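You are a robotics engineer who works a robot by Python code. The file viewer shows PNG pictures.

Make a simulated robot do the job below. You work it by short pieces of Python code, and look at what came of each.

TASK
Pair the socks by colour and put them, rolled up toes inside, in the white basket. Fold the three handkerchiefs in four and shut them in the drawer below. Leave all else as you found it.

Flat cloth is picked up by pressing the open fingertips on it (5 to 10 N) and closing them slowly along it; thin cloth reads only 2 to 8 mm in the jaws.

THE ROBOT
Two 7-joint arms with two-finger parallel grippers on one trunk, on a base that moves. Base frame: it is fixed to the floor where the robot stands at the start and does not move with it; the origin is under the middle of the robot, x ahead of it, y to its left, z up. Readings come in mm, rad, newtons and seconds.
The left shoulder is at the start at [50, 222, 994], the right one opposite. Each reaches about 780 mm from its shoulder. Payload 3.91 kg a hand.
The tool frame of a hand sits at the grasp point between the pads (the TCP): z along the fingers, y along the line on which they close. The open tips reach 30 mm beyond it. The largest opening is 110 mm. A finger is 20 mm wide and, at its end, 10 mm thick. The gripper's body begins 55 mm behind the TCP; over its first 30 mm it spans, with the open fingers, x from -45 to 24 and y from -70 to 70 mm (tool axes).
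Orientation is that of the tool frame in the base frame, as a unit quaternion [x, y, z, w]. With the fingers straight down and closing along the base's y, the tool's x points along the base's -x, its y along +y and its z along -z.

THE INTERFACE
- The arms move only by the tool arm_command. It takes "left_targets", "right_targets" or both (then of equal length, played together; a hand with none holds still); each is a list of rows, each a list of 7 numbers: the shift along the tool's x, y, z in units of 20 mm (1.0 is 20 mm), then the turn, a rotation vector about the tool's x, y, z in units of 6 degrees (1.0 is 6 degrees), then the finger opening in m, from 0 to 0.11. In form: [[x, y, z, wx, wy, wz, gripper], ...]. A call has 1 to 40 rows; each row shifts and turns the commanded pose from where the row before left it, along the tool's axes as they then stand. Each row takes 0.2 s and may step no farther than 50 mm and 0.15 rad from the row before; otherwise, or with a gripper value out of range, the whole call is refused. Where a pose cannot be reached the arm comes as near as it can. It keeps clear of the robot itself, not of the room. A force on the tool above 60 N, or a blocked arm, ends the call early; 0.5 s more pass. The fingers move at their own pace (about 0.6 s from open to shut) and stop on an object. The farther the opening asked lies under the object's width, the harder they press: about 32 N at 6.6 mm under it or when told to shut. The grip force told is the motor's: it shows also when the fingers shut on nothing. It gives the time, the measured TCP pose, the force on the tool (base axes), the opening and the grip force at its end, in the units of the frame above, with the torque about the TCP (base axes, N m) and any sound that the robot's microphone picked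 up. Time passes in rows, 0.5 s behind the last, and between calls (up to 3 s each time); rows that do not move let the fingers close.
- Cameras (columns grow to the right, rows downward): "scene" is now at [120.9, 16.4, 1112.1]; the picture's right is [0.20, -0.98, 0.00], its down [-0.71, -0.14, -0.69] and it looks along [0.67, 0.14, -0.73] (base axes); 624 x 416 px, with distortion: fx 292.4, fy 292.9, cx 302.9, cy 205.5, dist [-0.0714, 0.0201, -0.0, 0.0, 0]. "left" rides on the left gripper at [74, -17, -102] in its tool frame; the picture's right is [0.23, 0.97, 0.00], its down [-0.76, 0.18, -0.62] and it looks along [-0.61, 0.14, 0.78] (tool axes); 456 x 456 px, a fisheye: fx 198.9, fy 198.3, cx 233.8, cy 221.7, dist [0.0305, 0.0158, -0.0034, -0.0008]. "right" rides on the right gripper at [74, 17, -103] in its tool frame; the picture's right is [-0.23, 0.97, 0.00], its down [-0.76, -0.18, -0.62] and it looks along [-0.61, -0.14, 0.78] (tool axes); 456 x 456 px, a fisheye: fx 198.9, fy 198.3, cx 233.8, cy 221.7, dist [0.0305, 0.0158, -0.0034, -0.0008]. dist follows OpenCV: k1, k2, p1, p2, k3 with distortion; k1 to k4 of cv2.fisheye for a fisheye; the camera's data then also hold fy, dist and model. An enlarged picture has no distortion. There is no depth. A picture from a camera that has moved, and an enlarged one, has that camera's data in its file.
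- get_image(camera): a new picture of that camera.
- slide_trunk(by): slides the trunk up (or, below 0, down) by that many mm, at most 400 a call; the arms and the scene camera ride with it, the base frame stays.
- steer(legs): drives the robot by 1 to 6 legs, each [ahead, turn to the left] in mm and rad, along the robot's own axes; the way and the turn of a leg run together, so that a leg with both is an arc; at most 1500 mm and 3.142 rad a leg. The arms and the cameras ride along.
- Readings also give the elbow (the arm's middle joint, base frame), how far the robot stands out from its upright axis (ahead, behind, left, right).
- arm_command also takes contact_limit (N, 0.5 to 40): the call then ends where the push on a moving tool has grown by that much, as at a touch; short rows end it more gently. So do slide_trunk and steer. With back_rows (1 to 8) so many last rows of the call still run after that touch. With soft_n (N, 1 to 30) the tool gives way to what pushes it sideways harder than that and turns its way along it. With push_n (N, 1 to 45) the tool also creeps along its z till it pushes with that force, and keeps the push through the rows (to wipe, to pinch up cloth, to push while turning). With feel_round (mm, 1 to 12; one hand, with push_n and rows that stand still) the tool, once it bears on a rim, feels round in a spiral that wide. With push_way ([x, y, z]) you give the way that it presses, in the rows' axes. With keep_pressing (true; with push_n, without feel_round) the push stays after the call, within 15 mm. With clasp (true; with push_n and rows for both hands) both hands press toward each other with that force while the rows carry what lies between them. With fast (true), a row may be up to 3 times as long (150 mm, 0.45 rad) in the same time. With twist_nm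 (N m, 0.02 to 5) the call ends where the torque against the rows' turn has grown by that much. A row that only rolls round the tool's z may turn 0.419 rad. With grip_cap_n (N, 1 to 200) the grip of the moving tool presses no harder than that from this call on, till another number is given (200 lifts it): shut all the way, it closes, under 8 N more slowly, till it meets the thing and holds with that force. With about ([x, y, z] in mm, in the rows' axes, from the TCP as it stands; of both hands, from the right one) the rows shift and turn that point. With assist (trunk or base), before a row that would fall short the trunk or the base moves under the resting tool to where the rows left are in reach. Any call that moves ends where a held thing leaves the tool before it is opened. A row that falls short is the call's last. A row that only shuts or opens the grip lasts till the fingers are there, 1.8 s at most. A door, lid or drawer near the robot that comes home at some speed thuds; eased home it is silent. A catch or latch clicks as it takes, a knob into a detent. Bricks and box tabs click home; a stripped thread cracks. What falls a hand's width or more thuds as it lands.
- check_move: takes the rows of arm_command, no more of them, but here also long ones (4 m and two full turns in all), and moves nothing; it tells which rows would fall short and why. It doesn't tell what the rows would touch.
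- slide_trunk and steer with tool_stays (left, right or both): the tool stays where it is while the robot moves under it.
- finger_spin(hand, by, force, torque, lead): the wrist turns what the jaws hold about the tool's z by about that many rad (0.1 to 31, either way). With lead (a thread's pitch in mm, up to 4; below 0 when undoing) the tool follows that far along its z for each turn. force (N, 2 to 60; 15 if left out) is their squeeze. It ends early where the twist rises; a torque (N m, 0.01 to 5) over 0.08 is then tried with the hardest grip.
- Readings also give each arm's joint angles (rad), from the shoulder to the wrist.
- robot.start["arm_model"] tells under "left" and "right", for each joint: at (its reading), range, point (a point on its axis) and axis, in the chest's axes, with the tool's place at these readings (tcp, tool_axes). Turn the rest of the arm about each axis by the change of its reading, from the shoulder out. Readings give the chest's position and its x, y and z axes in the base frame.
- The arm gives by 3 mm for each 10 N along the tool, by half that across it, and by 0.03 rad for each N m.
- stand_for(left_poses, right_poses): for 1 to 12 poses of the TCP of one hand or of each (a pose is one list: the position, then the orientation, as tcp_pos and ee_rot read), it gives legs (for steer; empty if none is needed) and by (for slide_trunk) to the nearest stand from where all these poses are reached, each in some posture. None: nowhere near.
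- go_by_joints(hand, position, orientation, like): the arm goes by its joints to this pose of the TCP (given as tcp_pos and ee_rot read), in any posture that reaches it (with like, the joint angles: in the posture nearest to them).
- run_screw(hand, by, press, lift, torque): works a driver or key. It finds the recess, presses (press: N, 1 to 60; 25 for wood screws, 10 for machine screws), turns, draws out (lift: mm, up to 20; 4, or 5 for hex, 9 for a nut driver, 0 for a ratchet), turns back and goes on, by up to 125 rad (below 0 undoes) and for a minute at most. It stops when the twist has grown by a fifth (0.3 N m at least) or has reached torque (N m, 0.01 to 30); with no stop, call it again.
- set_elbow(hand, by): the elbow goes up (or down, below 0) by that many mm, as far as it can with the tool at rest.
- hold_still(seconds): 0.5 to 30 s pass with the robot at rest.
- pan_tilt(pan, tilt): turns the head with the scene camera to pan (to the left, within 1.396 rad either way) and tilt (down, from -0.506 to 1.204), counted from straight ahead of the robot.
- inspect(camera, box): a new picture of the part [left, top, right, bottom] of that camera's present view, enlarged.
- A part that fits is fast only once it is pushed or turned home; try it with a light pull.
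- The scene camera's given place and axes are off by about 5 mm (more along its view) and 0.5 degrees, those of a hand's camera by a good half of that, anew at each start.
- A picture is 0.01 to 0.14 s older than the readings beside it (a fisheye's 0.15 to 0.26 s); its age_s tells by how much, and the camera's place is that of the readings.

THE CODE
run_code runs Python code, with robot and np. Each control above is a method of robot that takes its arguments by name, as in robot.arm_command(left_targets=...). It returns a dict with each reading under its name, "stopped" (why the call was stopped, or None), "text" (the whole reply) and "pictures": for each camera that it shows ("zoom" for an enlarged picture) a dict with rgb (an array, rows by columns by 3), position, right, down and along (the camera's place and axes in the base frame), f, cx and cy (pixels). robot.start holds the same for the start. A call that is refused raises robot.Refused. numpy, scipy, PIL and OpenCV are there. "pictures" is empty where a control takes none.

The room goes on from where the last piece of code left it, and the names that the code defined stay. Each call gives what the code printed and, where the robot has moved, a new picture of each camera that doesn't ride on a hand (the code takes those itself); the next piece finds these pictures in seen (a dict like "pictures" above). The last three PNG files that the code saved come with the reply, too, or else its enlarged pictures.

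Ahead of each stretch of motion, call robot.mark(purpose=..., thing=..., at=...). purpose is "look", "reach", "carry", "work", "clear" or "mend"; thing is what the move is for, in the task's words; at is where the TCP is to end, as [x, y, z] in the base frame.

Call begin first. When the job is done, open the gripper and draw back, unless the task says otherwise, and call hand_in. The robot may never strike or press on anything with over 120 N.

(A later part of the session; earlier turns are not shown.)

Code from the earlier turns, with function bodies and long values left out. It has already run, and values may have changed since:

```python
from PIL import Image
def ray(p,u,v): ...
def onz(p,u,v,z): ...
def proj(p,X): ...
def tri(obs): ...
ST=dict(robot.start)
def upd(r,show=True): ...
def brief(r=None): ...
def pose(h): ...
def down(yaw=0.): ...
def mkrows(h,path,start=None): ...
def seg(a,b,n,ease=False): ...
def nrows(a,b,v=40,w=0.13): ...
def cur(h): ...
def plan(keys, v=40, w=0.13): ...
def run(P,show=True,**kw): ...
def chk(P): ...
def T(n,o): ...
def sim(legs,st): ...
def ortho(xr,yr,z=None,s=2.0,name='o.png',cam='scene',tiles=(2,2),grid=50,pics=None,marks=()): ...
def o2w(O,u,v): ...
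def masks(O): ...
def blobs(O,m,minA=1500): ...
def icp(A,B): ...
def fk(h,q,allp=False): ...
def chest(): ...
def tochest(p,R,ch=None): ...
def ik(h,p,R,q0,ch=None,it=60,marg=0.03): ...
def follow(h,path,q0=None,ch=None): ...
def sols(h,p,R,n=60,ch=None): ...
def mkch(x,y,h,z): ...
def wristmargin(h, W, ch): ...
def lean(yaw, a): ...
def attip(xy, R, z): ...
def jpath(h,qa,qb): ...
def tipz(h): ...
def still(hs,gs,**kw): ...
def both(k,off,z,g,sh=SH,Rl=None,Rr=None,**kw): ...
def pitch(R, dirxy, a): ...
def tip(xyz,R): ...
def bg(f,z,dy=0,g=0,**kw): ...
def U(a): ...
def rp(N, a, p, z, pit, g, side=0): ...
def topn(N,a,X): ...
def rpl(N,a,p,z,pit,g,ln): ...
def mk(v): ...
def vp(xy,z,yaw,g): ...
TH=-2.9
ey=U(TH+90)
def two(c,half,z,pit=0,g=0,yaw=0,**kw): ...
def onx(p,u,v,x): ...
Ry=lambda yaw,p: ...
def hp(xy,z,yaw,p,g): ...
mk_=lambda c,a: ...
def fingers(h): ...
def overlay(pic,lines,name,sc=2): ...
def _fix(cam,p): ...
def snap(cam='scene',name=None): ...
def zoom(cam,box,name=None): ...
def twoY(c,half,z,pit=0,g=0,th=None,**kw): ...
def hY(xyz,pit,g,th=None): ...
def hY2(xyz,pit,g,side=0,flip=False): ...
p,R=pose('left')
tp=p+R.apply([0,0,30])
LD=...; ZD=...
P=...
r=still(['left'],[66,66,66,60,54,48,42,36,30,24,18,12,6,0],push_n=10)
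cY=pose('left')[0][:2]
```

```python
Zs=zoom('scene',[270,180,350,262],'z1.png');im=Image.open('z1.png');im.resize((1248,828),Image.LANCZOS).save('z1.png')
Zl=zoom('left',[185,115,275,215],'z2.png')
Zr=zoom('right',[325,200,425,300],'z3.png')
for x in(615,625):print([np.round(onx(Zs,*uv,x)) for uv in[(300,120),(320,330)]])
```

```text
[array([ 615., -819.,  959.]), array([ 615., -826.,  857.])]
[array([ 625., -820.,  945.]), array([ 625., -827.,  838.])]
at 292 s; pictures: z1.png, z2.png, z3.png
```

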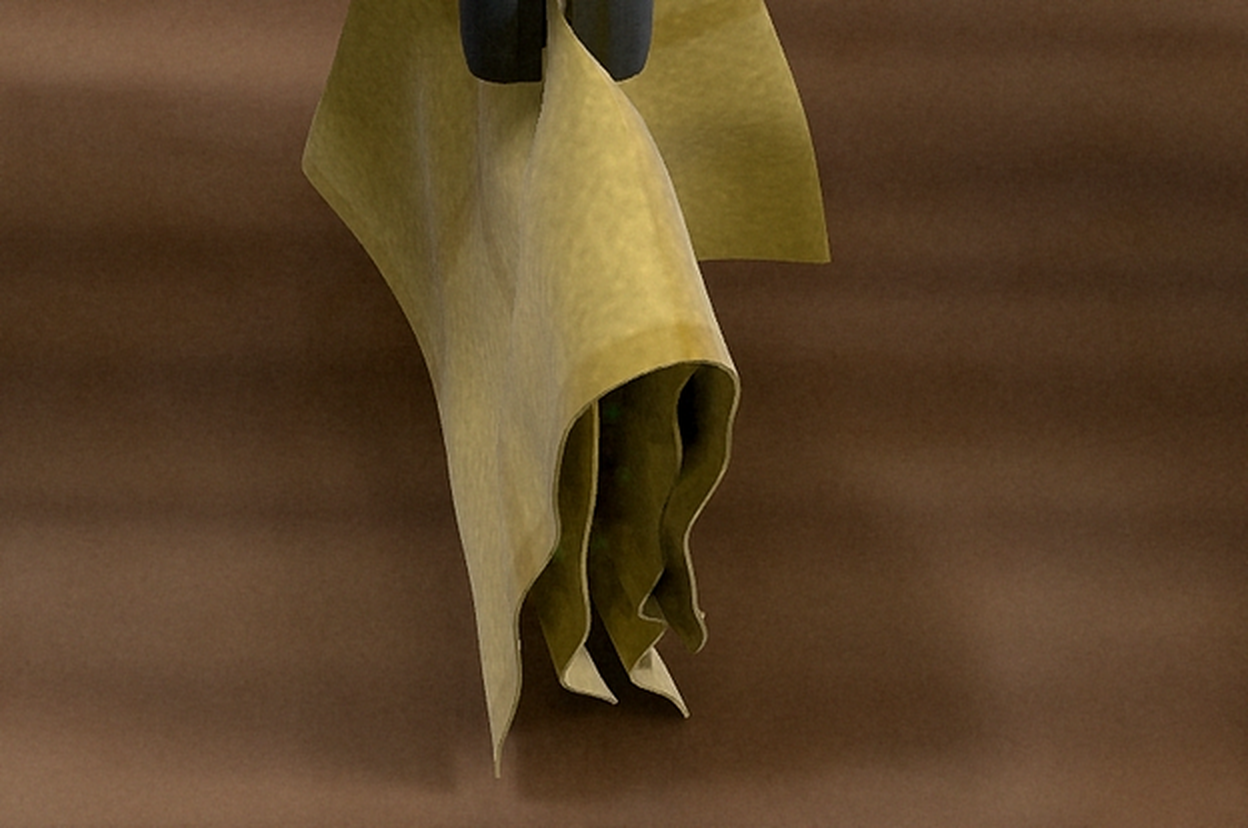

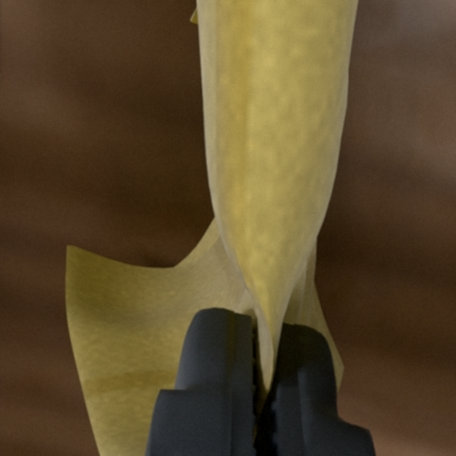

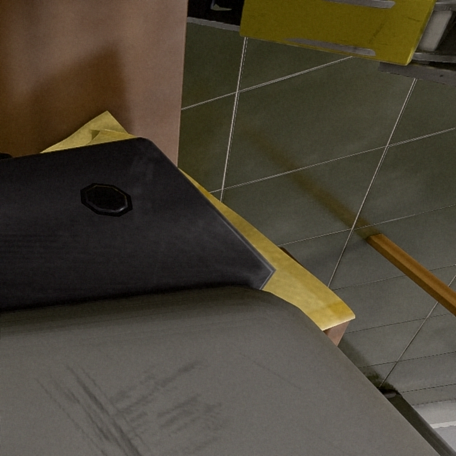

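```python
def ony(p,u,v,y):
    d=ray(p,u,v);return p['position']+d*(y-p['position'][1])/d[1]
T('side top front corner',[(LD,285,31),(ZD,75,384)])
for y in(-400,-405):print(np.round(ony(ZD,150,228,y)),np.round(ony(ZD,263,228,y)))
print(LD['position'])
for z in(700,710):print(np.round(onz(LD,266,47,z)),np.round(onz(LD,133,68,z)),np.round(onz(LD,268,150,z)))
print(np.round(onz(LD,277,38,762)),np.round(onz(LD,277,150,762)))
def dp(y,z,ln,g,xo=0):
    # pose in the drawer; ln>0: hand leans toward -y
    R=pitch(down(TH),ey,ln);return (tip([549+0.042*(y+50)+xo,y,z],R),R,g)
keys=[dict(left=vp([640,-720],945,TH,0),n=3),dict(left=vp([560,-400],935,TH,0),n=8),dict(left=dp(-120,880,10,0),n=7),dict(left=dp(0,835,16,0),n=4),dict(left=dp(5,806,18,0),n=2)]
P=plan(keys+[dict(left=dp(-20,790,22,0),n=2),dict(left=dp(-105,724,35,0),n=4)]);r=chk(P)
```

```text
side top front corner [ 446. -394.  772.] [array([-4.7, -1.1]), array([-11.1,  13.1])]
[ 516. -400.  775.] [ 528. -400.  699.]
[ 515. -405.  781.] [ 526. -405.  705.]
[ 508.  -334.  1016.3]
[ 451. -386.  700.] [ 646. -393.  700.] [ 459. -224.  700.]
[ 453. -384.  710.] [ 642. -391.  710.] [ 461. -227.  710.]
[ 448. -386.  762.] [ 457. -244.  762.]
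CHECK 30 left hand would fall short: row 14, 15, 16, 17, 18, 19, 20, 21, 22 (row 14: joint 7 at its end (1 is at the shoulder); short by 29.0 mm and 0.017 rad; another posture of the arm reaches the last pose; with assist the robot looks for a place from which the rows are in reach)
at 292 s; pictures: scene
```

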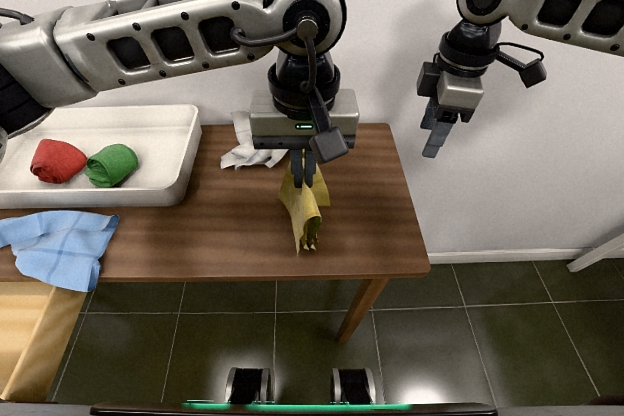

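```python
def dp(y,z,ln,g,xo=0,yaw=0):
    R=pitch(down(TH+yaw),ey,ln);return (tip([548+0.042*(y+50)+xo,y,z],R),R,g)
robot.mark(purpose='carry',thing='yellow handkerchief',at=list(map(float,dp(-105,724,35,0)[0])))
keys=[dict(left=vp([640,-720],945,TH+5,0),n=3),dict(left=dp(-400,935,10,0,25,25),n=8),dict(left=dp(-120,880,22,0,0,20),n=7),dict(left=dp(-20,840,26,0,0,5),n=4),dict(left=dp(-10,812,27,0),n=2)]
P=plan(keys+[dict(left=dp(-30,790,28,0),n=2),dict(left=dp(-115,724,35,0),n=4)]);r=chk(P)
if 'every row' in r['text']:
    run(plan(keys));snap('left','l.png');zoom('left',[110,80,360,280],'z2.png')
```

```text
CHECK 30 left hand would fall short: row 20, 21, 22, 23 (row 20: joint 7 at its end (1 is at the shoulder); short by 27.0 mm and 0.07 rad; another posture of the arm reaches the last pose; with assist the robot looks for a place from which the rows are in reach)
at 292 s; pictures: scene
```

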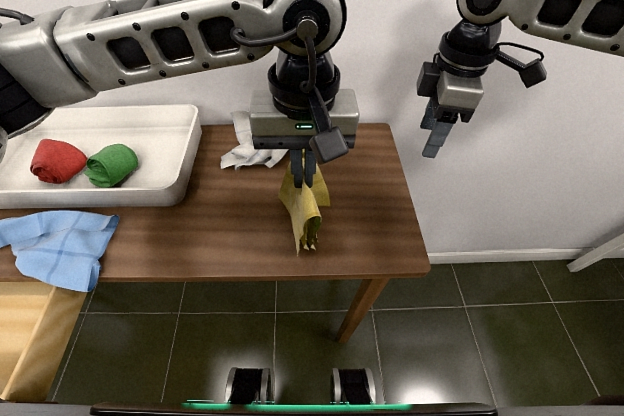

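```python
for yw,y0,ln in[(15,-10,27),(20,-10,27),(10,-30,30),(5,-40,35),(0,-60,30)]:
    keys=[dict(left=vp([640,-720],945,TH+5,0),n=3),dict(left=dp(-400,935,10,0,25,25),n=8),dict(left=dp(-140,880,22,0,0,25),n=7),dict(left=dp(y0-10,840,ln,0,0,yw+8),n=4),dict(left=dp(y0,812,ln,0,0,yw),n=2)]
    P=plan(keys+[dict(left=dp(y0-20,790,ln+1,0,0,yw-2),n=2),dict(left=dp(y0-105,724,35,0,0,0),n=4)]);print(yw,y0,ln,end=' ');r=chk(P)
a=dp(-10,812,27,0)
[print(s) for s in sols('left',a[0],a[1],60)[::3]];
```

```text
15 -10 27 CHECK 30 left hand would fall short: row 22, 23, 24 (row 22: joint 7 at its end (1 is at the shoulder); short by 17.0 mm and 0.017 rad; another posture of the arm reaches the last pose; with assist the robot looks for a place from which the rows are in reach)
20 -10 27 CHECK 30 left hand would fall short: row 23, 24 (row 23: joint 7 at its end (1 is at the shoulder); short by 11.0 mm and 0.052 rad; another posture of the arm reaches the last pose; with assist the robot looks for a place from which the rows are in reach)
10 -30 30 CHECK 30 left hand would fall short: row 24 (row 24: joint 7 at its end (1 is at the shoulder); short by 4.0 mm and 0.017 rad; another posture of the arm reaches the last pose; with assist the robot looks for a place from which the rows are in reach)
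5 -40 35 CHECK 30 every row is in reach
0 -60 30 CHECK 30 every row is in reach
(0.82, array([ 1.17,  0.63,  1.74,  1.22, -1.1 , -1.08, -1.9 ]), array([ 595., -393., 1028.]))
(0.74, array([ 0.34,  1.83, -1.23,  1.22,  1.66, -0.64, -0.36]), array([ 380., -277., 1177.]))
(0.73, array([ 0.21,  1.84, -1.15,  1.21,  1.72, -0.6 , -0.36]), array([ 388., -278., 1182.]))
(0.6, array([-0.38,  0.96,  0.92,  1.22,  0.55, -1.41, -0.79]), array([ 344., -313.,  970.]))
(0.55, array([-0.23,  0.9 ,  0.96,  1.22,  0.4 , -1.46, -0.89]), array([ 361., -325.,  951.]))
(0.51, array([1.72, 0.78, 2.06, 1.22, 1.45, 0.62, 1.13]), array([ 586., -362., 1141.]))
(0.5, array([ 0.29,  0.7 ,  1.2 ,  1.22, -0.17, -1.51, -1.31]), array([ 455., -368.,  916.]))
(0.48, array([1.79, 0.8 , 2.09, 1.22, 1.36, 0.57, 1.15]), array([ 579., -357., 1153.]))
(0.44, array([1.87, 0.83, 2.12, 1.22, 1.24, 0.51, 1.18]), array([ 570., -351., 1165.]))
(0.4, array([-0.76,  2.08, -0.88,  1.21, -0.12,  0.28,  2.05]), array([ 491., -310., 1209.]))
(0.39, array([ 2.  ,  0.89,  2.17,  1.22, -2.14, -0.41, -1.86]), array([ 552., -340., 1183.]))
(0.35, array([2.14, 0.95, 2.22, 1.22, 0.66, 0.33, 1.49]), array([ 530., -328., 1196.]))
(0.34, array([2.2 , 0.98, 2.23, 1.22, 0.49, 0.31, 1.6 ]), array([ 521., -324., 1200.]))
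(0.31, array([ 2.56,  2.09, -2.26,  1.21, -2.42,  1.33,  2.47]), array([ 328., -300., 1001.]))
(0.27, array([ 2.7 ,  1.17,  2.24,  1.22, -0.86,  0.37,  2.55]), array([ 447., -294., 1207.]))
(0.18, array([0.55, 0.64, 1.35, 1.22, 2.68, 1.44, 1.62]), array([ 507., -385.,  929.]))
(0.09, array([ 2.88,  2.23, -2.19,  1.22,  0.44, -1.45, -0.87]), array([ 356., -322.,  955.]))
(0.04, array([ 2.25,  1.  ,  2.24,  1.22, -2.82, -0.29, -1.42]), array([ 512., -320., 1204.]))
at 292 s; pictures: scene
```

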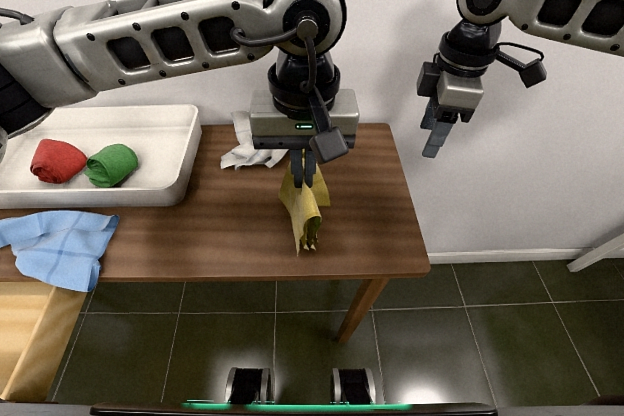

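```python
keys=[dict(left=vp([640,-720],945,TH+5,0),n=3),dict(left=dp(-400,935,10,0,25,25),n=8),dict(left=dp(-140,880,22,0,0,25),n=7),dict(left=dp(-50,840,35,0,0,13),n=4),dict(left=dp(-40,812,35,0,0,5),n=2)]
run(plan(keys));print(ST['left_elbow'])
Lx=snap('left','l.png');Zl=zoom('left',[110,80,360,280],'z2.png')
```

```text
t 296.9 stop None base [308.1, -789.1, -0.07] chest z 1121.4
  left [550.1, -56.7, 837.0] [-0.018, 0.954, 0.3, 0.021] F [-0.6, -1.0, 1.6] open 2.5 grip 31.8 q [1.091, 1.871, -1.726, 1.491, -2.114, 0.846, -3.012]
  right [769.5, -1029.7, 935.3] [-0.607, 0.794, -0.001, -0.001] F [1.5, 0.0, -0.9] open 58.5 grip 0.0 q [1.676, 0.77, -1.703, 1.644, 1.641, -1.508, -0.508]
  > left joints allow a turn about the tool's z of: [0.0, -6.283]
[330.0, -276.0, 1151.0]
at 297 s; pictures: scene, l.png, z2.png
```

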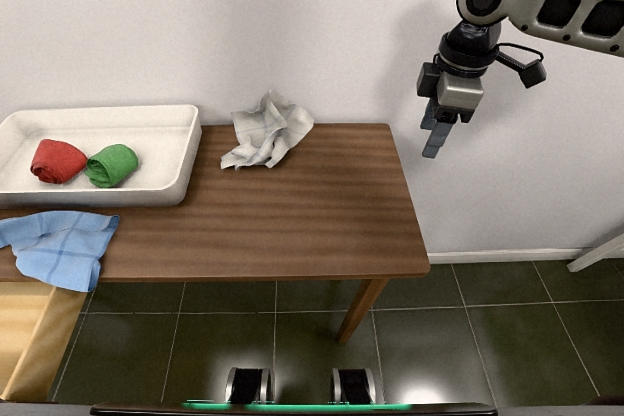

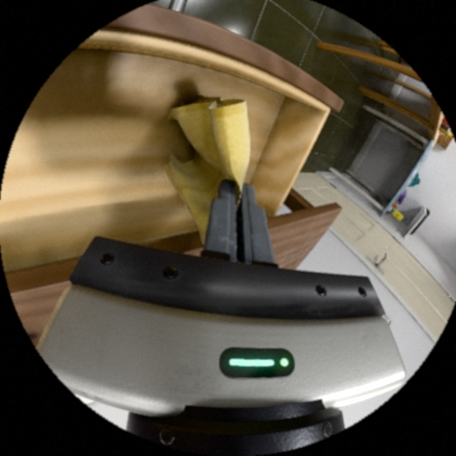

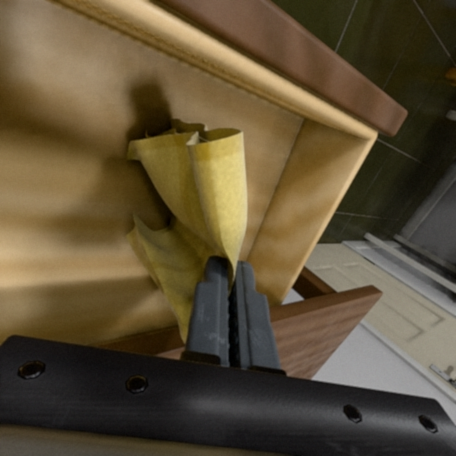

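```python
print([np.round(onz(Zl,*uv,718)) for uv in[(128,157),(175,120),(131,222)]],np.round(onz(Zl,243,131,830)))
P=plan([dict(left=dp(-46,800,35,0,0,4),n=1),dict(left=dp(-80,785,35,0,0,2),n=2),dict(left=dp(-120,750,35,0,0,0),n=2),dict(left=dp(-148,726,35,0,0,0),n=2)])
r=chk(P);assert 'every row' in r['text']
run(P)
Lx=snap('left','l.png');Zl=zoom('left',[130,60,380,280],'z2.png')
```

```text
[array([524., -62., 718.]), array([498., -33., 718.]), array([568., -58., 718.])] [483. -67. 830.]
CHECK 7 every row is in reach
t 298.9 stop None base [308.1, -789.1, -0.07] chest z 1121.4
  left [541.9, -166.2, 750.5] [0.025, 0.954, 0.298, 0.008] F [0.3, -1.7, -0.3] open 2.5 grip 31.9 q [0.977, 1.752, -1.897, 1.778, -2.489, 0.897, -2.466]
  right [769.5, -1029.7, 935.2] [-0.607, 0.794, -0.001, -0.001] F [1.3, 0.1, -1.1] open 58.5 grip 0.1 q [1.676, 0.77, -1.703, 1.644, 1.641, -1.508, -0.508]
  > left joints allow a turn about the tool's z of: [0.524, -5.76]
at 299 s; pictures: scene, l.png, z2.png
```

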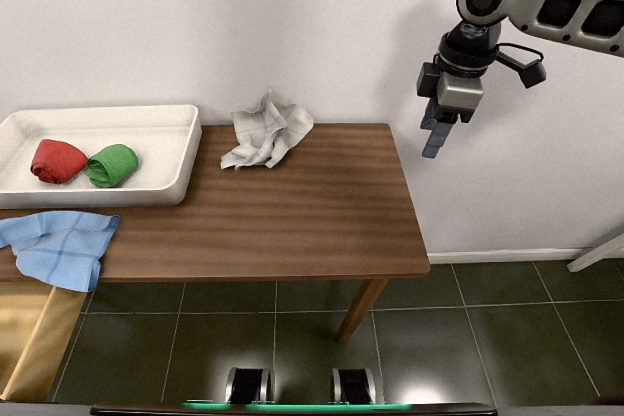

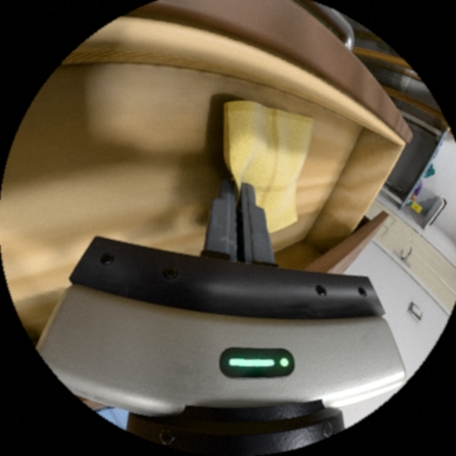

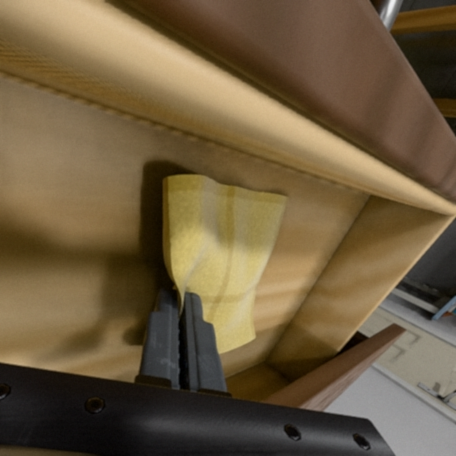

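```python
robot.mark(purpose='clear',thing='yellow handkerchief',at=[545,-150,880])
P=plan([dict(left=dp(-151,724,35,10),n=1),dict(left=dp(-155,726,35,24),n=2),dict(left=dp(-172,755,32,28),n=2),dict(left=dp(-170,830,18,40,5,25),n=4)])
r=chk(P);assert 'every row' in r['text']
run(P)
Lx=snap('left','l.png');Zl=zoom('left',[170,60,400,260],'z2.png')
O=ortho((440,660),(-260,40),z=712,s=3,pics=[Lx,Zl],name='z1.png',grid=20)
```

```text
CHECK 9 every row is in reach
t 301.2 stop None base [308.1, -789.2, -0.07] chest z 1121.3
  left [547.5, -179.4, 859.1] [-0.186, 0.969, 0.155, 0.039] F [0.3, -1.0, -0.5] open 39.5 grip 0.0 q [1.166, 2.023, -1.627, 1.866, -1.878, 1.091, -2.705]
  right [769.6, -1029.7, 935.1] [-0.607, 0.794, -0.001, -0.001] F [1.2, -0.2, -0.8] open 58.5 grip 0.0 q [1.676, 0.77, -1.703, 1.644, 1.641, -1.508, -0.508]
  > left joints allow a turn about the tool's z of: [0.349, -6.283]
at 301 s; pictures: scene, l.png, z2.png, z1.png
```

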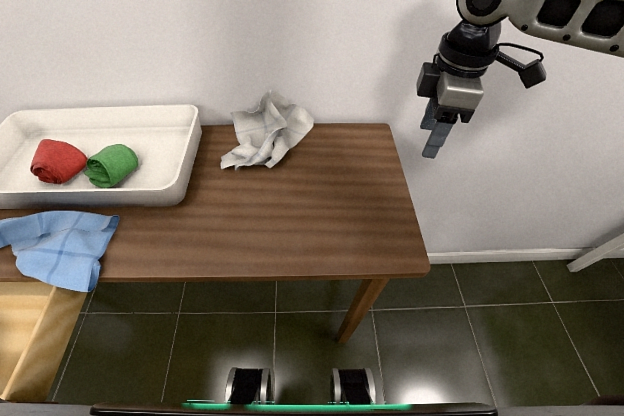

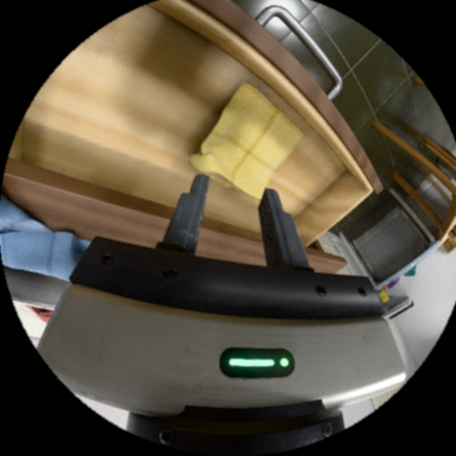

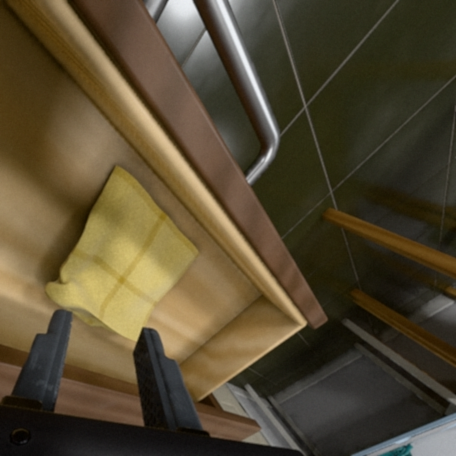

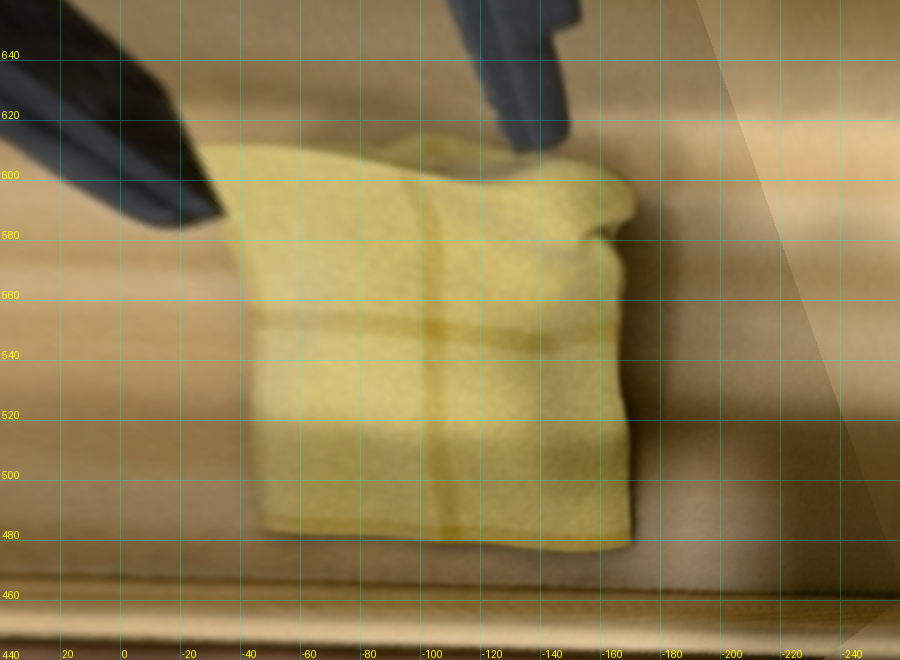

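```python
def big(p,name): Image.fromarray(p['rgb']).resize((p['rgb'].shape[1]*2,p['rgb'].shape[0]*2),Image.LANCZOS).save(name)
ZB=zoom('scene',[0,200,135,300]);big(ZB,'z1.png')
ZW=zoom('scene',[205,85,325,175]);big(ZW,'z2.png')
O=ortho((570,780),(-520,-220),z=806,s=3.5,pics=[snap(),ZB],name='z3.png',grid=20)
```

```text
at 301 s; pictures: z1.png, z2.png, z3.png
```

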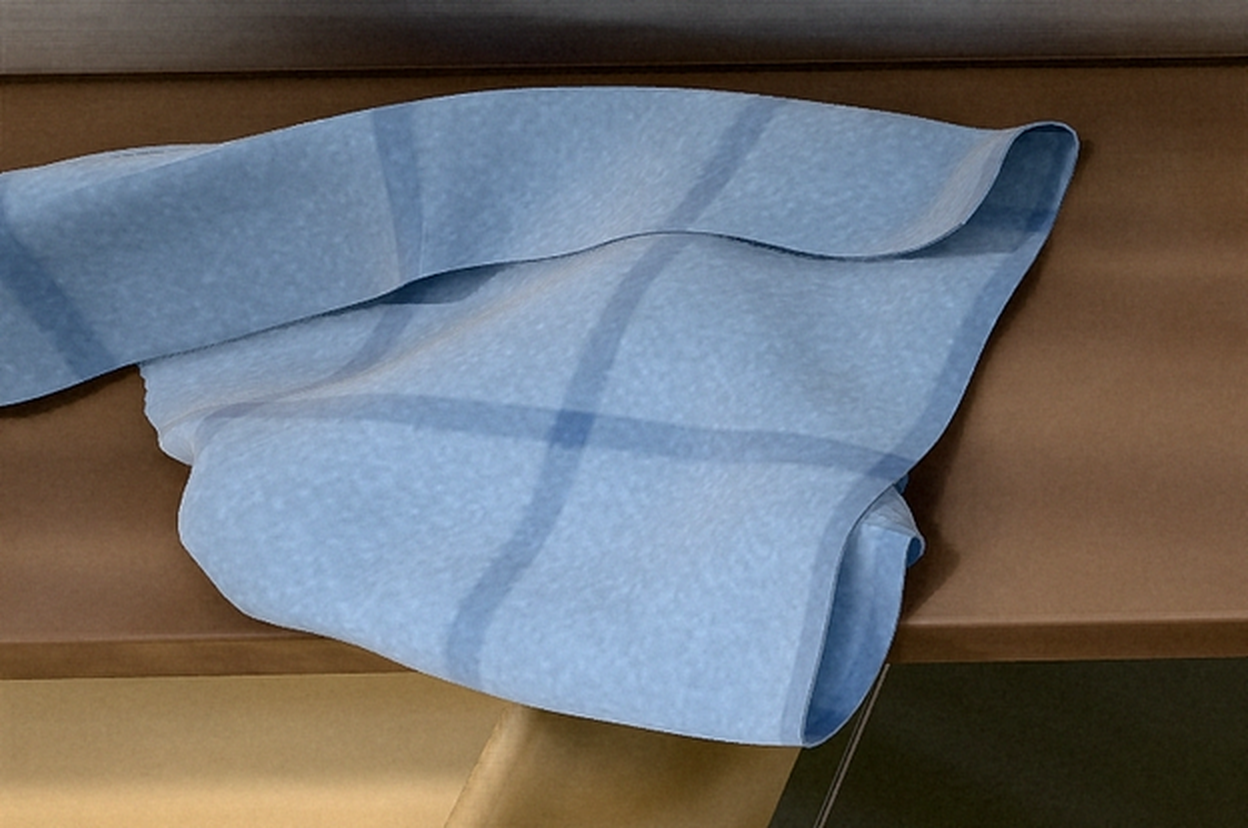

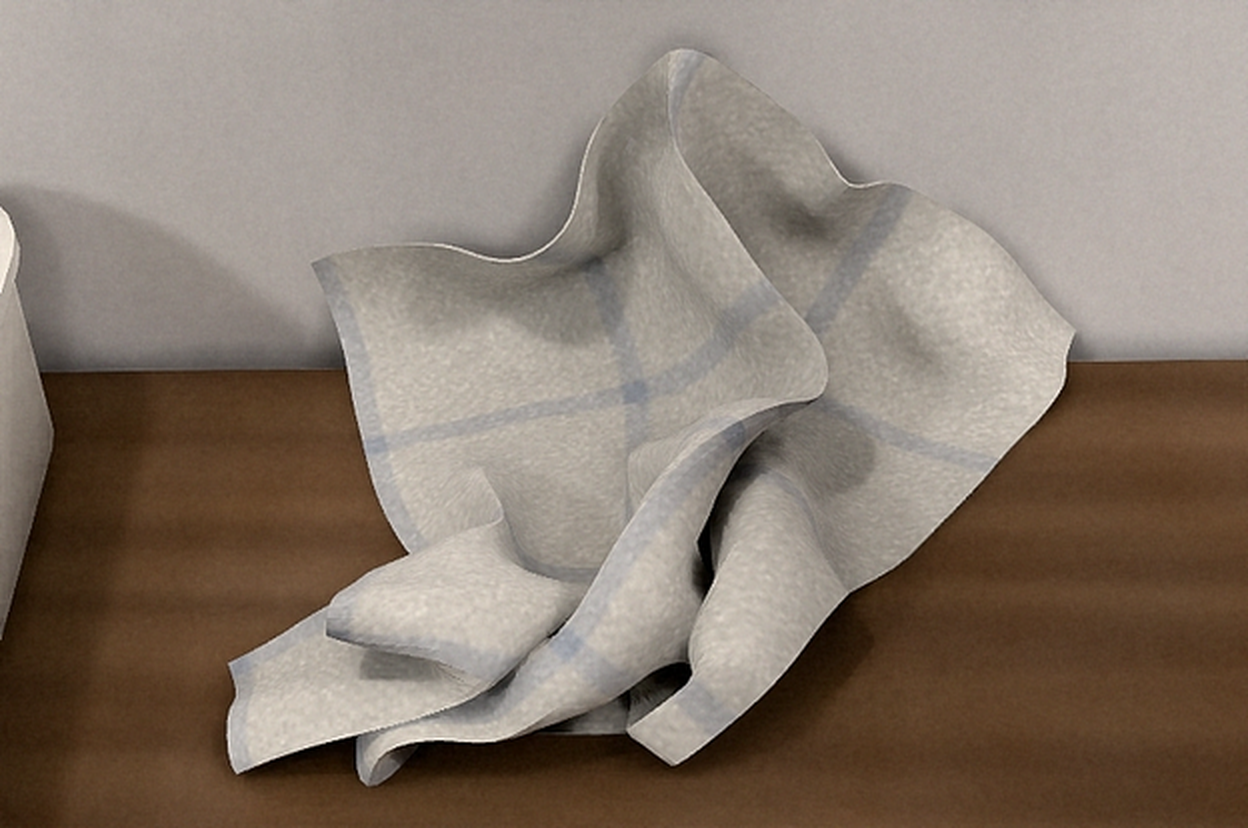

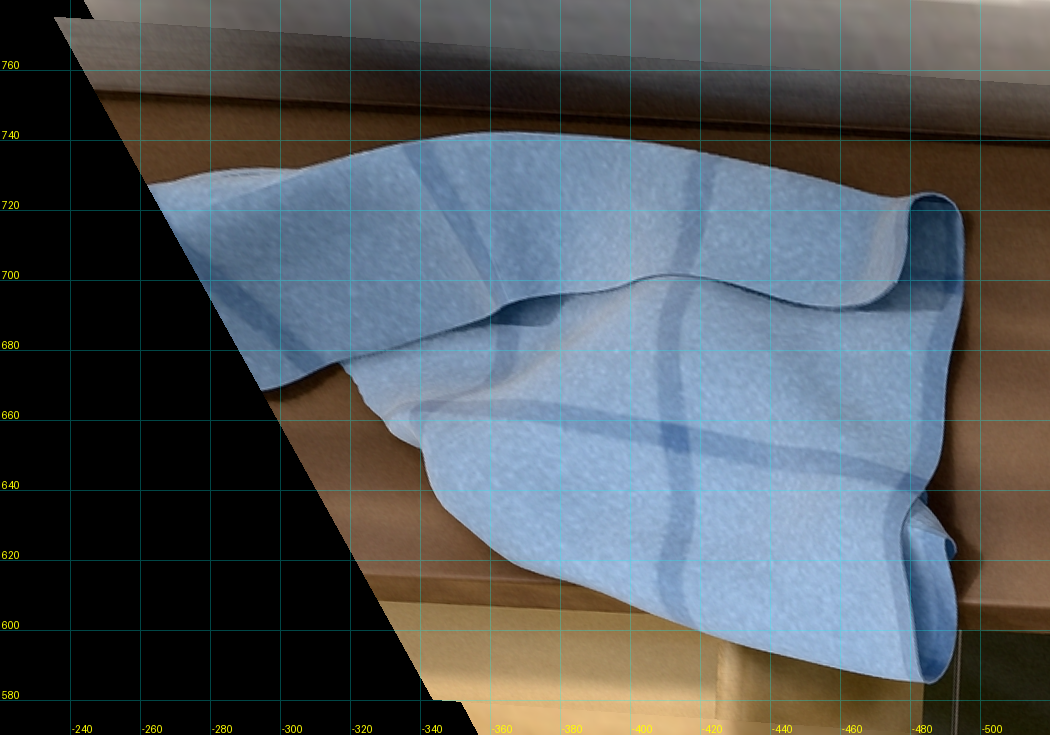

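```python
robot.mark(purpose='reach',thing='blue handkerchief',at=[674,-468,834])
P=plan([dict(left=vp([600,-240],885,50,36),n=4),dict(left=vp([665,-300],890,80,36),n=4)])
run(P,show=False)
LBb=snap('left','l.png');Zb2=zoom('left',[150,80,330,280],'z1.png')
P=plan([dict(left=vp([674,-440],860,87,36),n=4),dict(left=vp([674,-468],825,87,36),n=2),dict(left=vp([674,-468],806,87,36),n=2)])
run(P,show=False)
r=still(['left'],[36,36,36],push_n=5)
zoom('left',[130,80,350,280],'z2.png');
```

```text
t 306.6 stop None base [308.1, -789.1, -0.07] chest z 1120.9
  left [674.3, -467.7, 832.3] [-0.689, 0.725, 0.001, 0.002] F [-1.3, -0.1, 1.5] open 35.6 grip 0.1 q [1.166, 1.384, -1.482, 2.072, -1.792, 1.339, -0.843]
  right [769.5, -1029.8, 935.2] [-0.607, 0.794, -0.001, -0.001] F [0.6, 0.6, -0.5] open 58.5 grip 0.0 q [1.677, 0.77, -1.703, 1.644, 1.641, -1.51, -0.508]
  > left joints allow a turn about the tool's z of: [2.094, -3.84]
tipz [np.float64(802.3)]
at 307 s; pictures: scene, l.png, z1.png, z2.png
```

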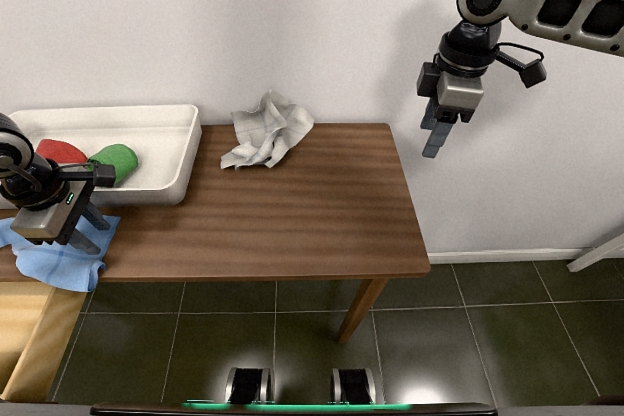

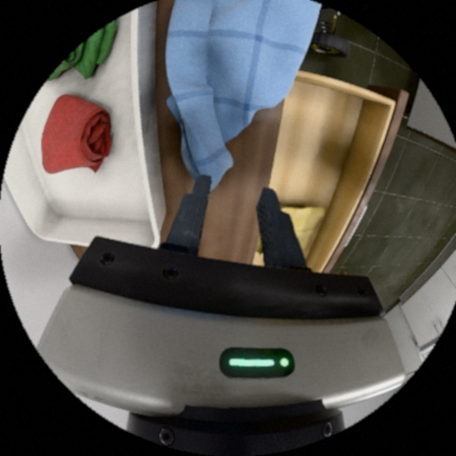

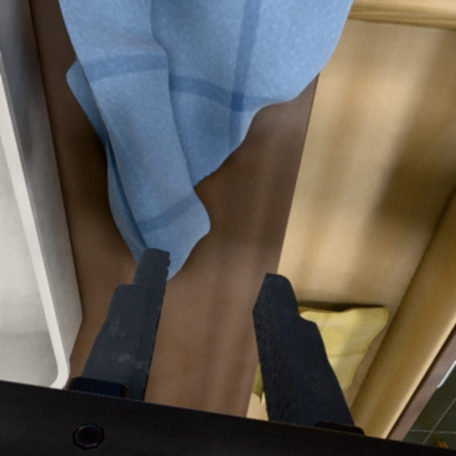

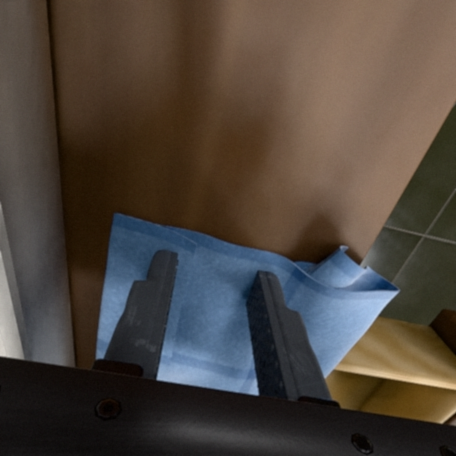

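```python
robot.mark(purpose='carry',thing='blue handkerchief',at=[700,-905,832])
z_=tipz('left')
P=plan([dict(left=vp([674,-468],z_,87,36),n=1),dict(left=vp([672,-490],z_,87,36),n=1),dict(left=vp([668,-660],z_,87,36),n=5),dict(left=vp([700,-905],z_,87,36),n=8)])
r=chk(P);assert 'every row' in r['text']
run(P,push_n=5)
p=pose('left')[0]
robot.mark(purpose='reach',thing='blue handkerchief',at=[700,-680,880])
run(plan([dict(left=vp(p[:2],835,87,40),n=2),dict(left=vp([700,-800],885,80,50),n=4),dict(left=vp([705,-650],890,70,56),n=4)]),show=False)
ZB=zoom('scene',[190,160,390,295]);big(ZB,'z1.png')
Lx=snap('left');Zl=zoom('left',[130,40,330,240],'z2.png')
```

```text
CHECK 15 every row is in reach
t 310.1 stop None base [308.1, -789.1, -0.07] chest z 1120.8
  left [697.8, -905.6, 831.8] [-0.688, 0.725, 0.001, 0.003] F [-0.1, -0.7, 2.8] open 35.6 grip 0.0 q [1.227, -0.045, -1.491, 1.37, -1.927, 1.597, -0.157]
  right [769.3, -1029.4, 935.4] [-0.607, 0.794, -0.001, -0.001] F [1.3, 0.9, -0.8] open 58.5 grip 0.0 q [1.677, 0.77, -1.703, 1.644, 1.641, -1.51, -0.508]
  > left joints allow a turn about the tool's z of: [2.793, -3.491]
at 313 s; pictures: scene, z1.png, z2.png
```

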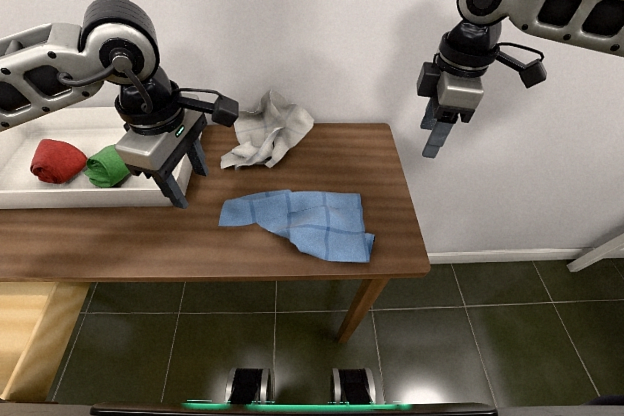

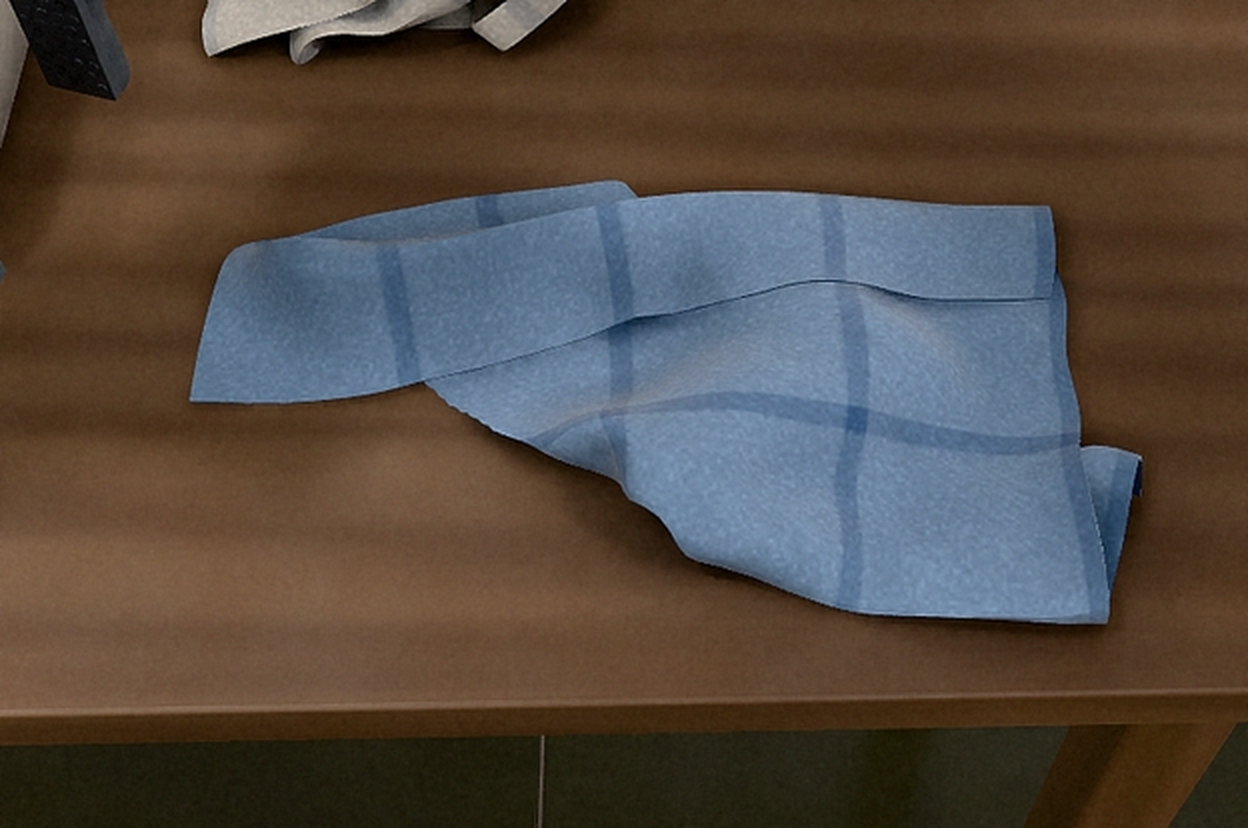

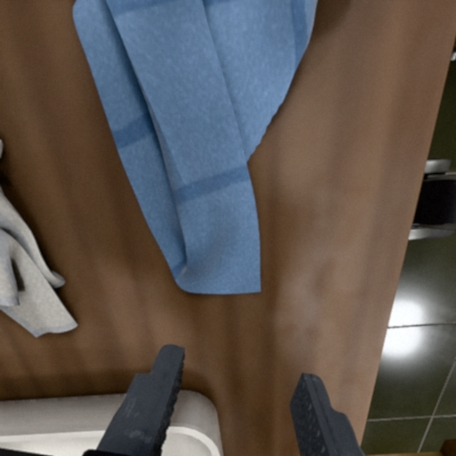

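```python
O=ortho((590,790),(-960,-640),z=803,s=3.5,pics=[snap(),ZB],name='z1.png',grid=20)
T('B2',[(Zl,261,292),(ZB,95,200.5)])
T('B2 fold',[(Zl,178,285),(ZB,114,125)])
T('stripe hem',[(Zl,248,170),(ZB,204,192)])
```

```text
B2 [ 689. -670.  808.] [array([-1. , -7.9]), array([-9. , -0.4])]
B2 fold [ 744. -677.  803.] [array([-1.1, -3.6]), array([-3.9,  0.2])]
stripe hem [ 692. -732.  804.] [array([-2.2, -7.1]), array([-5.5,  1.7])]
at 313 s; pictures: z1.png
```

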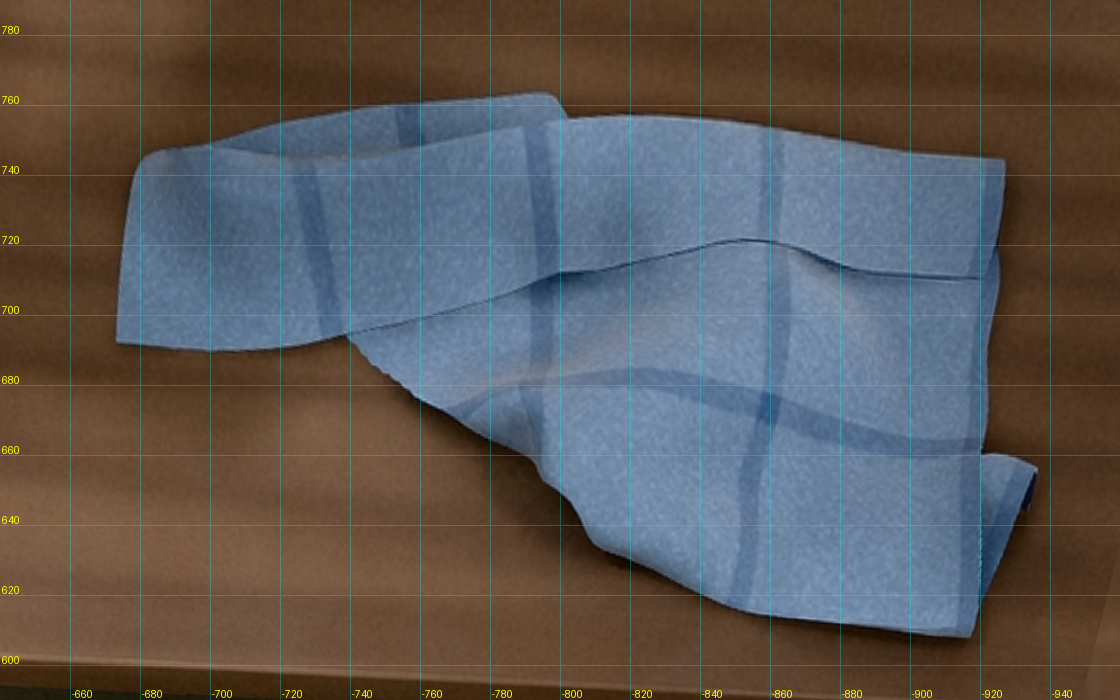

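```python
pL=np.array([702,-708.]);pR=np.array([735,-905.])
P=plan([dict(left=vp(pL+[0,10],850,25,54),right=vp([745,-960],875,82,44),n=6),dict(left=vp(pL,830,0,54),right=vp(pR,845,85,44),n=4)])
r=chk(P);assert 'every row' in r['text']
run(P)
Rx=snap('right');Zr=zoom('right',[150,60,330,240],'z2.png');Lx=snap('left');Zl=zoom('left',[130,80,340,280])
ZB2=zoom('scene',[335,180,385,230],'z3.png')
O=ortho((650,780),(-780,-640),z=802,s=4,pics=[Lx,Zl],name='z1.png',grid=20,marks=[pL+[a,b] for a in(-10,10) for b in(-37,-27,27,37)])
```

```text
CHECK 10 every row is in reach
t 315.0 stop None base [308.1, -789.1, -0.07] chest z 1121.4
  left [702.3, -708.6, 859.6] [0.001, 1.0, 0.003, 0.0] F [-0.4, 0.0, -0.2] open 54.6 grip 0.0 q [1.274, 0.616, -1.47, 1.934, -1.822, 1.595, -1.772]
  right [734.4, -904.7, 874.5] [-0.676, 0.737, -0.002, -0.001] F [-0.7, -0.2, 0.1] open 44.5 grip 0.1 q [1.557, 0.499, -1.74, 1.726, 1.529, -1.401, -0.323]
  > left joints allow a turn about the tool's z of: [1.222, -4.887]
  > right joints allow a turn about the tool's z of: [3.316, -2.618]
at 315 s; pictures: scene, z2.png, z3.png, z1.png
```

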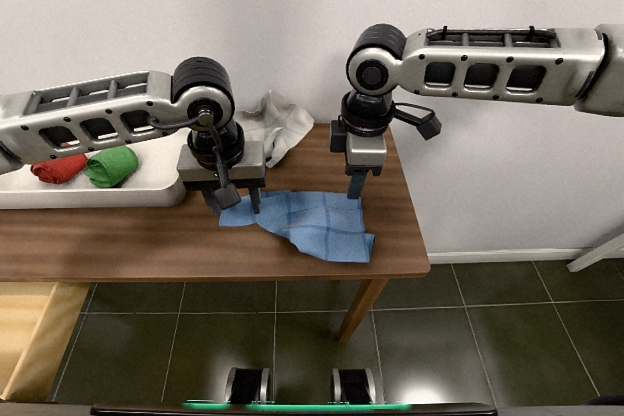

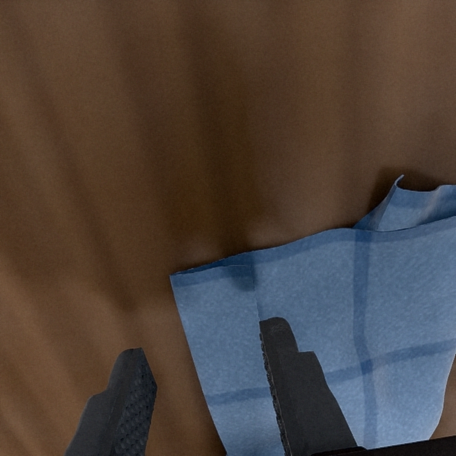

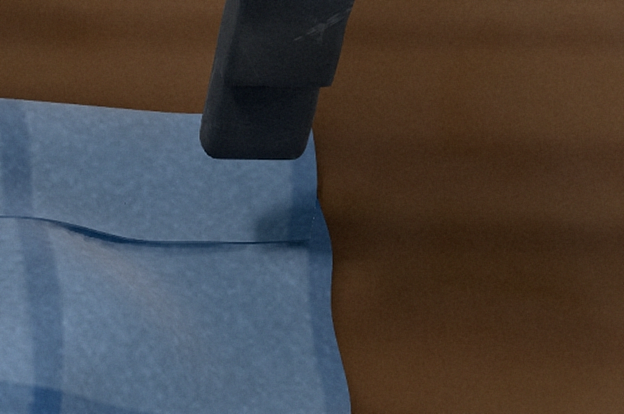

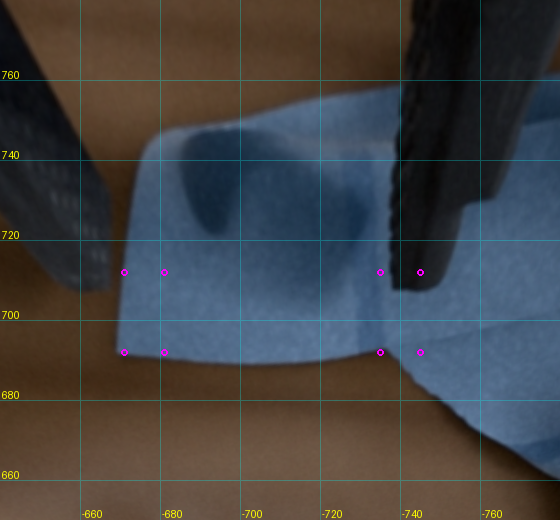

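```python
robot.mark(purpose='work',thing='blue handkerchief',at=[785,-745,880])
pL=np.array([701,-708.])
run(plan([dict(left=vp(pL,802.5,0,54),n=2)]),show=False)
z_=tipz('left')
P=plan([dict(left=vp(pL,z_,0,54),n=3),dict(left=vp(pL+[0,-22],z_,0,0),n=10)])
run(P,push_n=8)
zoom('left',[130,80,340,280],'z1.png')
p=pose('left')[0][:2]
if ST['left_opening']>1:
    run(plan([dict(left=vp(p+[4,0],825,0,0),n=2),dict(left=vp([745,-735],865,0,0),n=2),dict(left=vp([800,-738],860,0,0),n=3)]))
Zr=zoom('right',[150,60,330,240],'z2.png');ZB=zoom('scene',[210,150,400,285],'z3.png')
```

```text
t 318.9 stop None base [308.1, -789.1, -0.07] chest z 1121.4
  left [701.6, -729.0, 831.7] [0.0, 1.0, -0.001, -0.002] F [-2.6, -0.3, 6.8] open 2.2 grip 31.7 q [1.227, 0.546, -1.503, 1.871, -1.88, 1.55, -1.756]
  right [734.4, -904.8, 874.8] [-0.676, 0.737, -0.001, 0.0] F [-1.3, -0.2, 0.1] open 44.5 grip 0.1 q [1.559, 0.499, -1.74, 1.726, 1.529, -1.401, -0.323]
  > left joints allow a turn about the tool's z of: [1.222, -4.887]
t 320.7 stop None base [308.1, -789.2, -0.07] chest z 1121.4
  left [799.0, -738.7, 886.4] [0.001, 1.0, 0.003, 0.001] F [-2.9, 0.2, -0.9] open 2.2 grip 32.0 q [1.372, 0.405, -1.431, 1.47, -1.763, 1.618, -2.026]
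  right [734.6, -904.9, 874.7] [-0.676, 0.737, -0.001, 0.0] F [-1.3, -0.4, 0.2] open 44.5 grip 0.0 q [1.559, 0.499, -1.74, 1.726, 1.529, -1.401, -0.323]
  > left joints allow a turn about the tool's z of: [0.873, -5.236]
at 321 s; pictures: scene, z1.png, z2.png, z3.png
```

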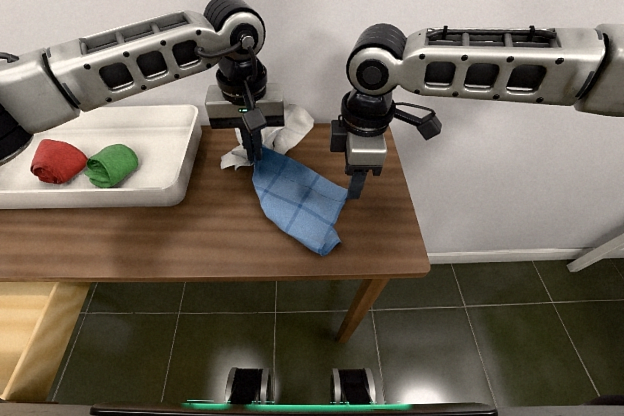

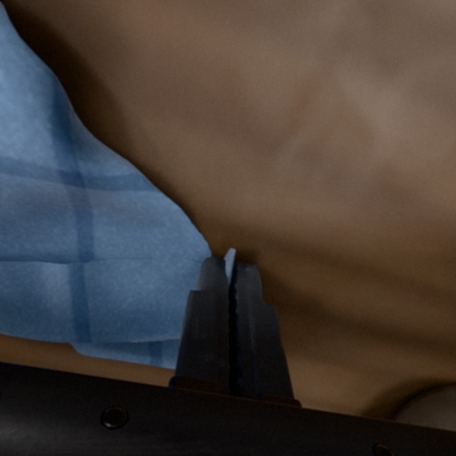

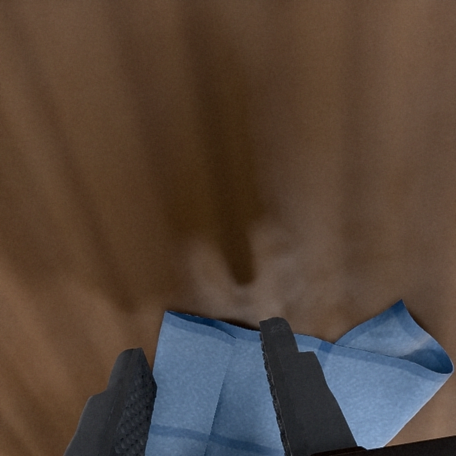

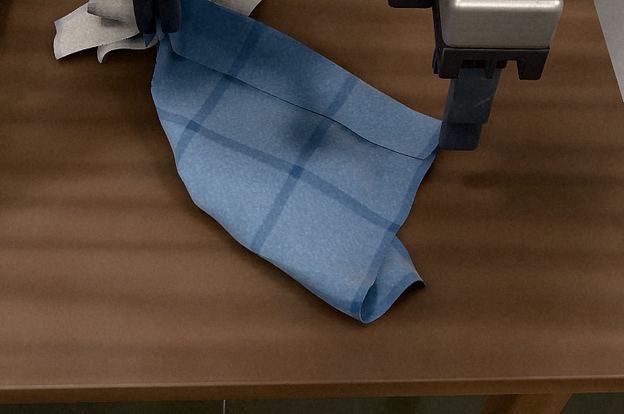

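```python
T('B1',[(Zr,236,337),(ZB,422,158)])
T('crease',[(Zr,165,311),(ZB,441,121)])
T('B3 fold',[(Zr,403,298),(ZB,425,286)])
ZB2=zoom('scene',[300,180,360,260]);big(ZB2,'z2.png')
O=ortho((600,820),(-940,-720),z=803,s=4,pics=[snap(),ZB,ZB2],name='z1.png',grid=20)
Zl=zoom('left',[140,120,300,260],'z3.png')
```

```text
B1 [ 726. -891.  805.] [array([-1. ,  1.9]), array([1.2, 1.3])]
crease [ 759. -910.  795.] [array([-2.4,  5.1]), array([3.1, 3.4])]
B3 fold [ 644. -882.  800.] [array([-2.4,  4.1]), array([3.2, 2.2])]
at 321 s; pictures: z2.png, z1.png, z3.png
```

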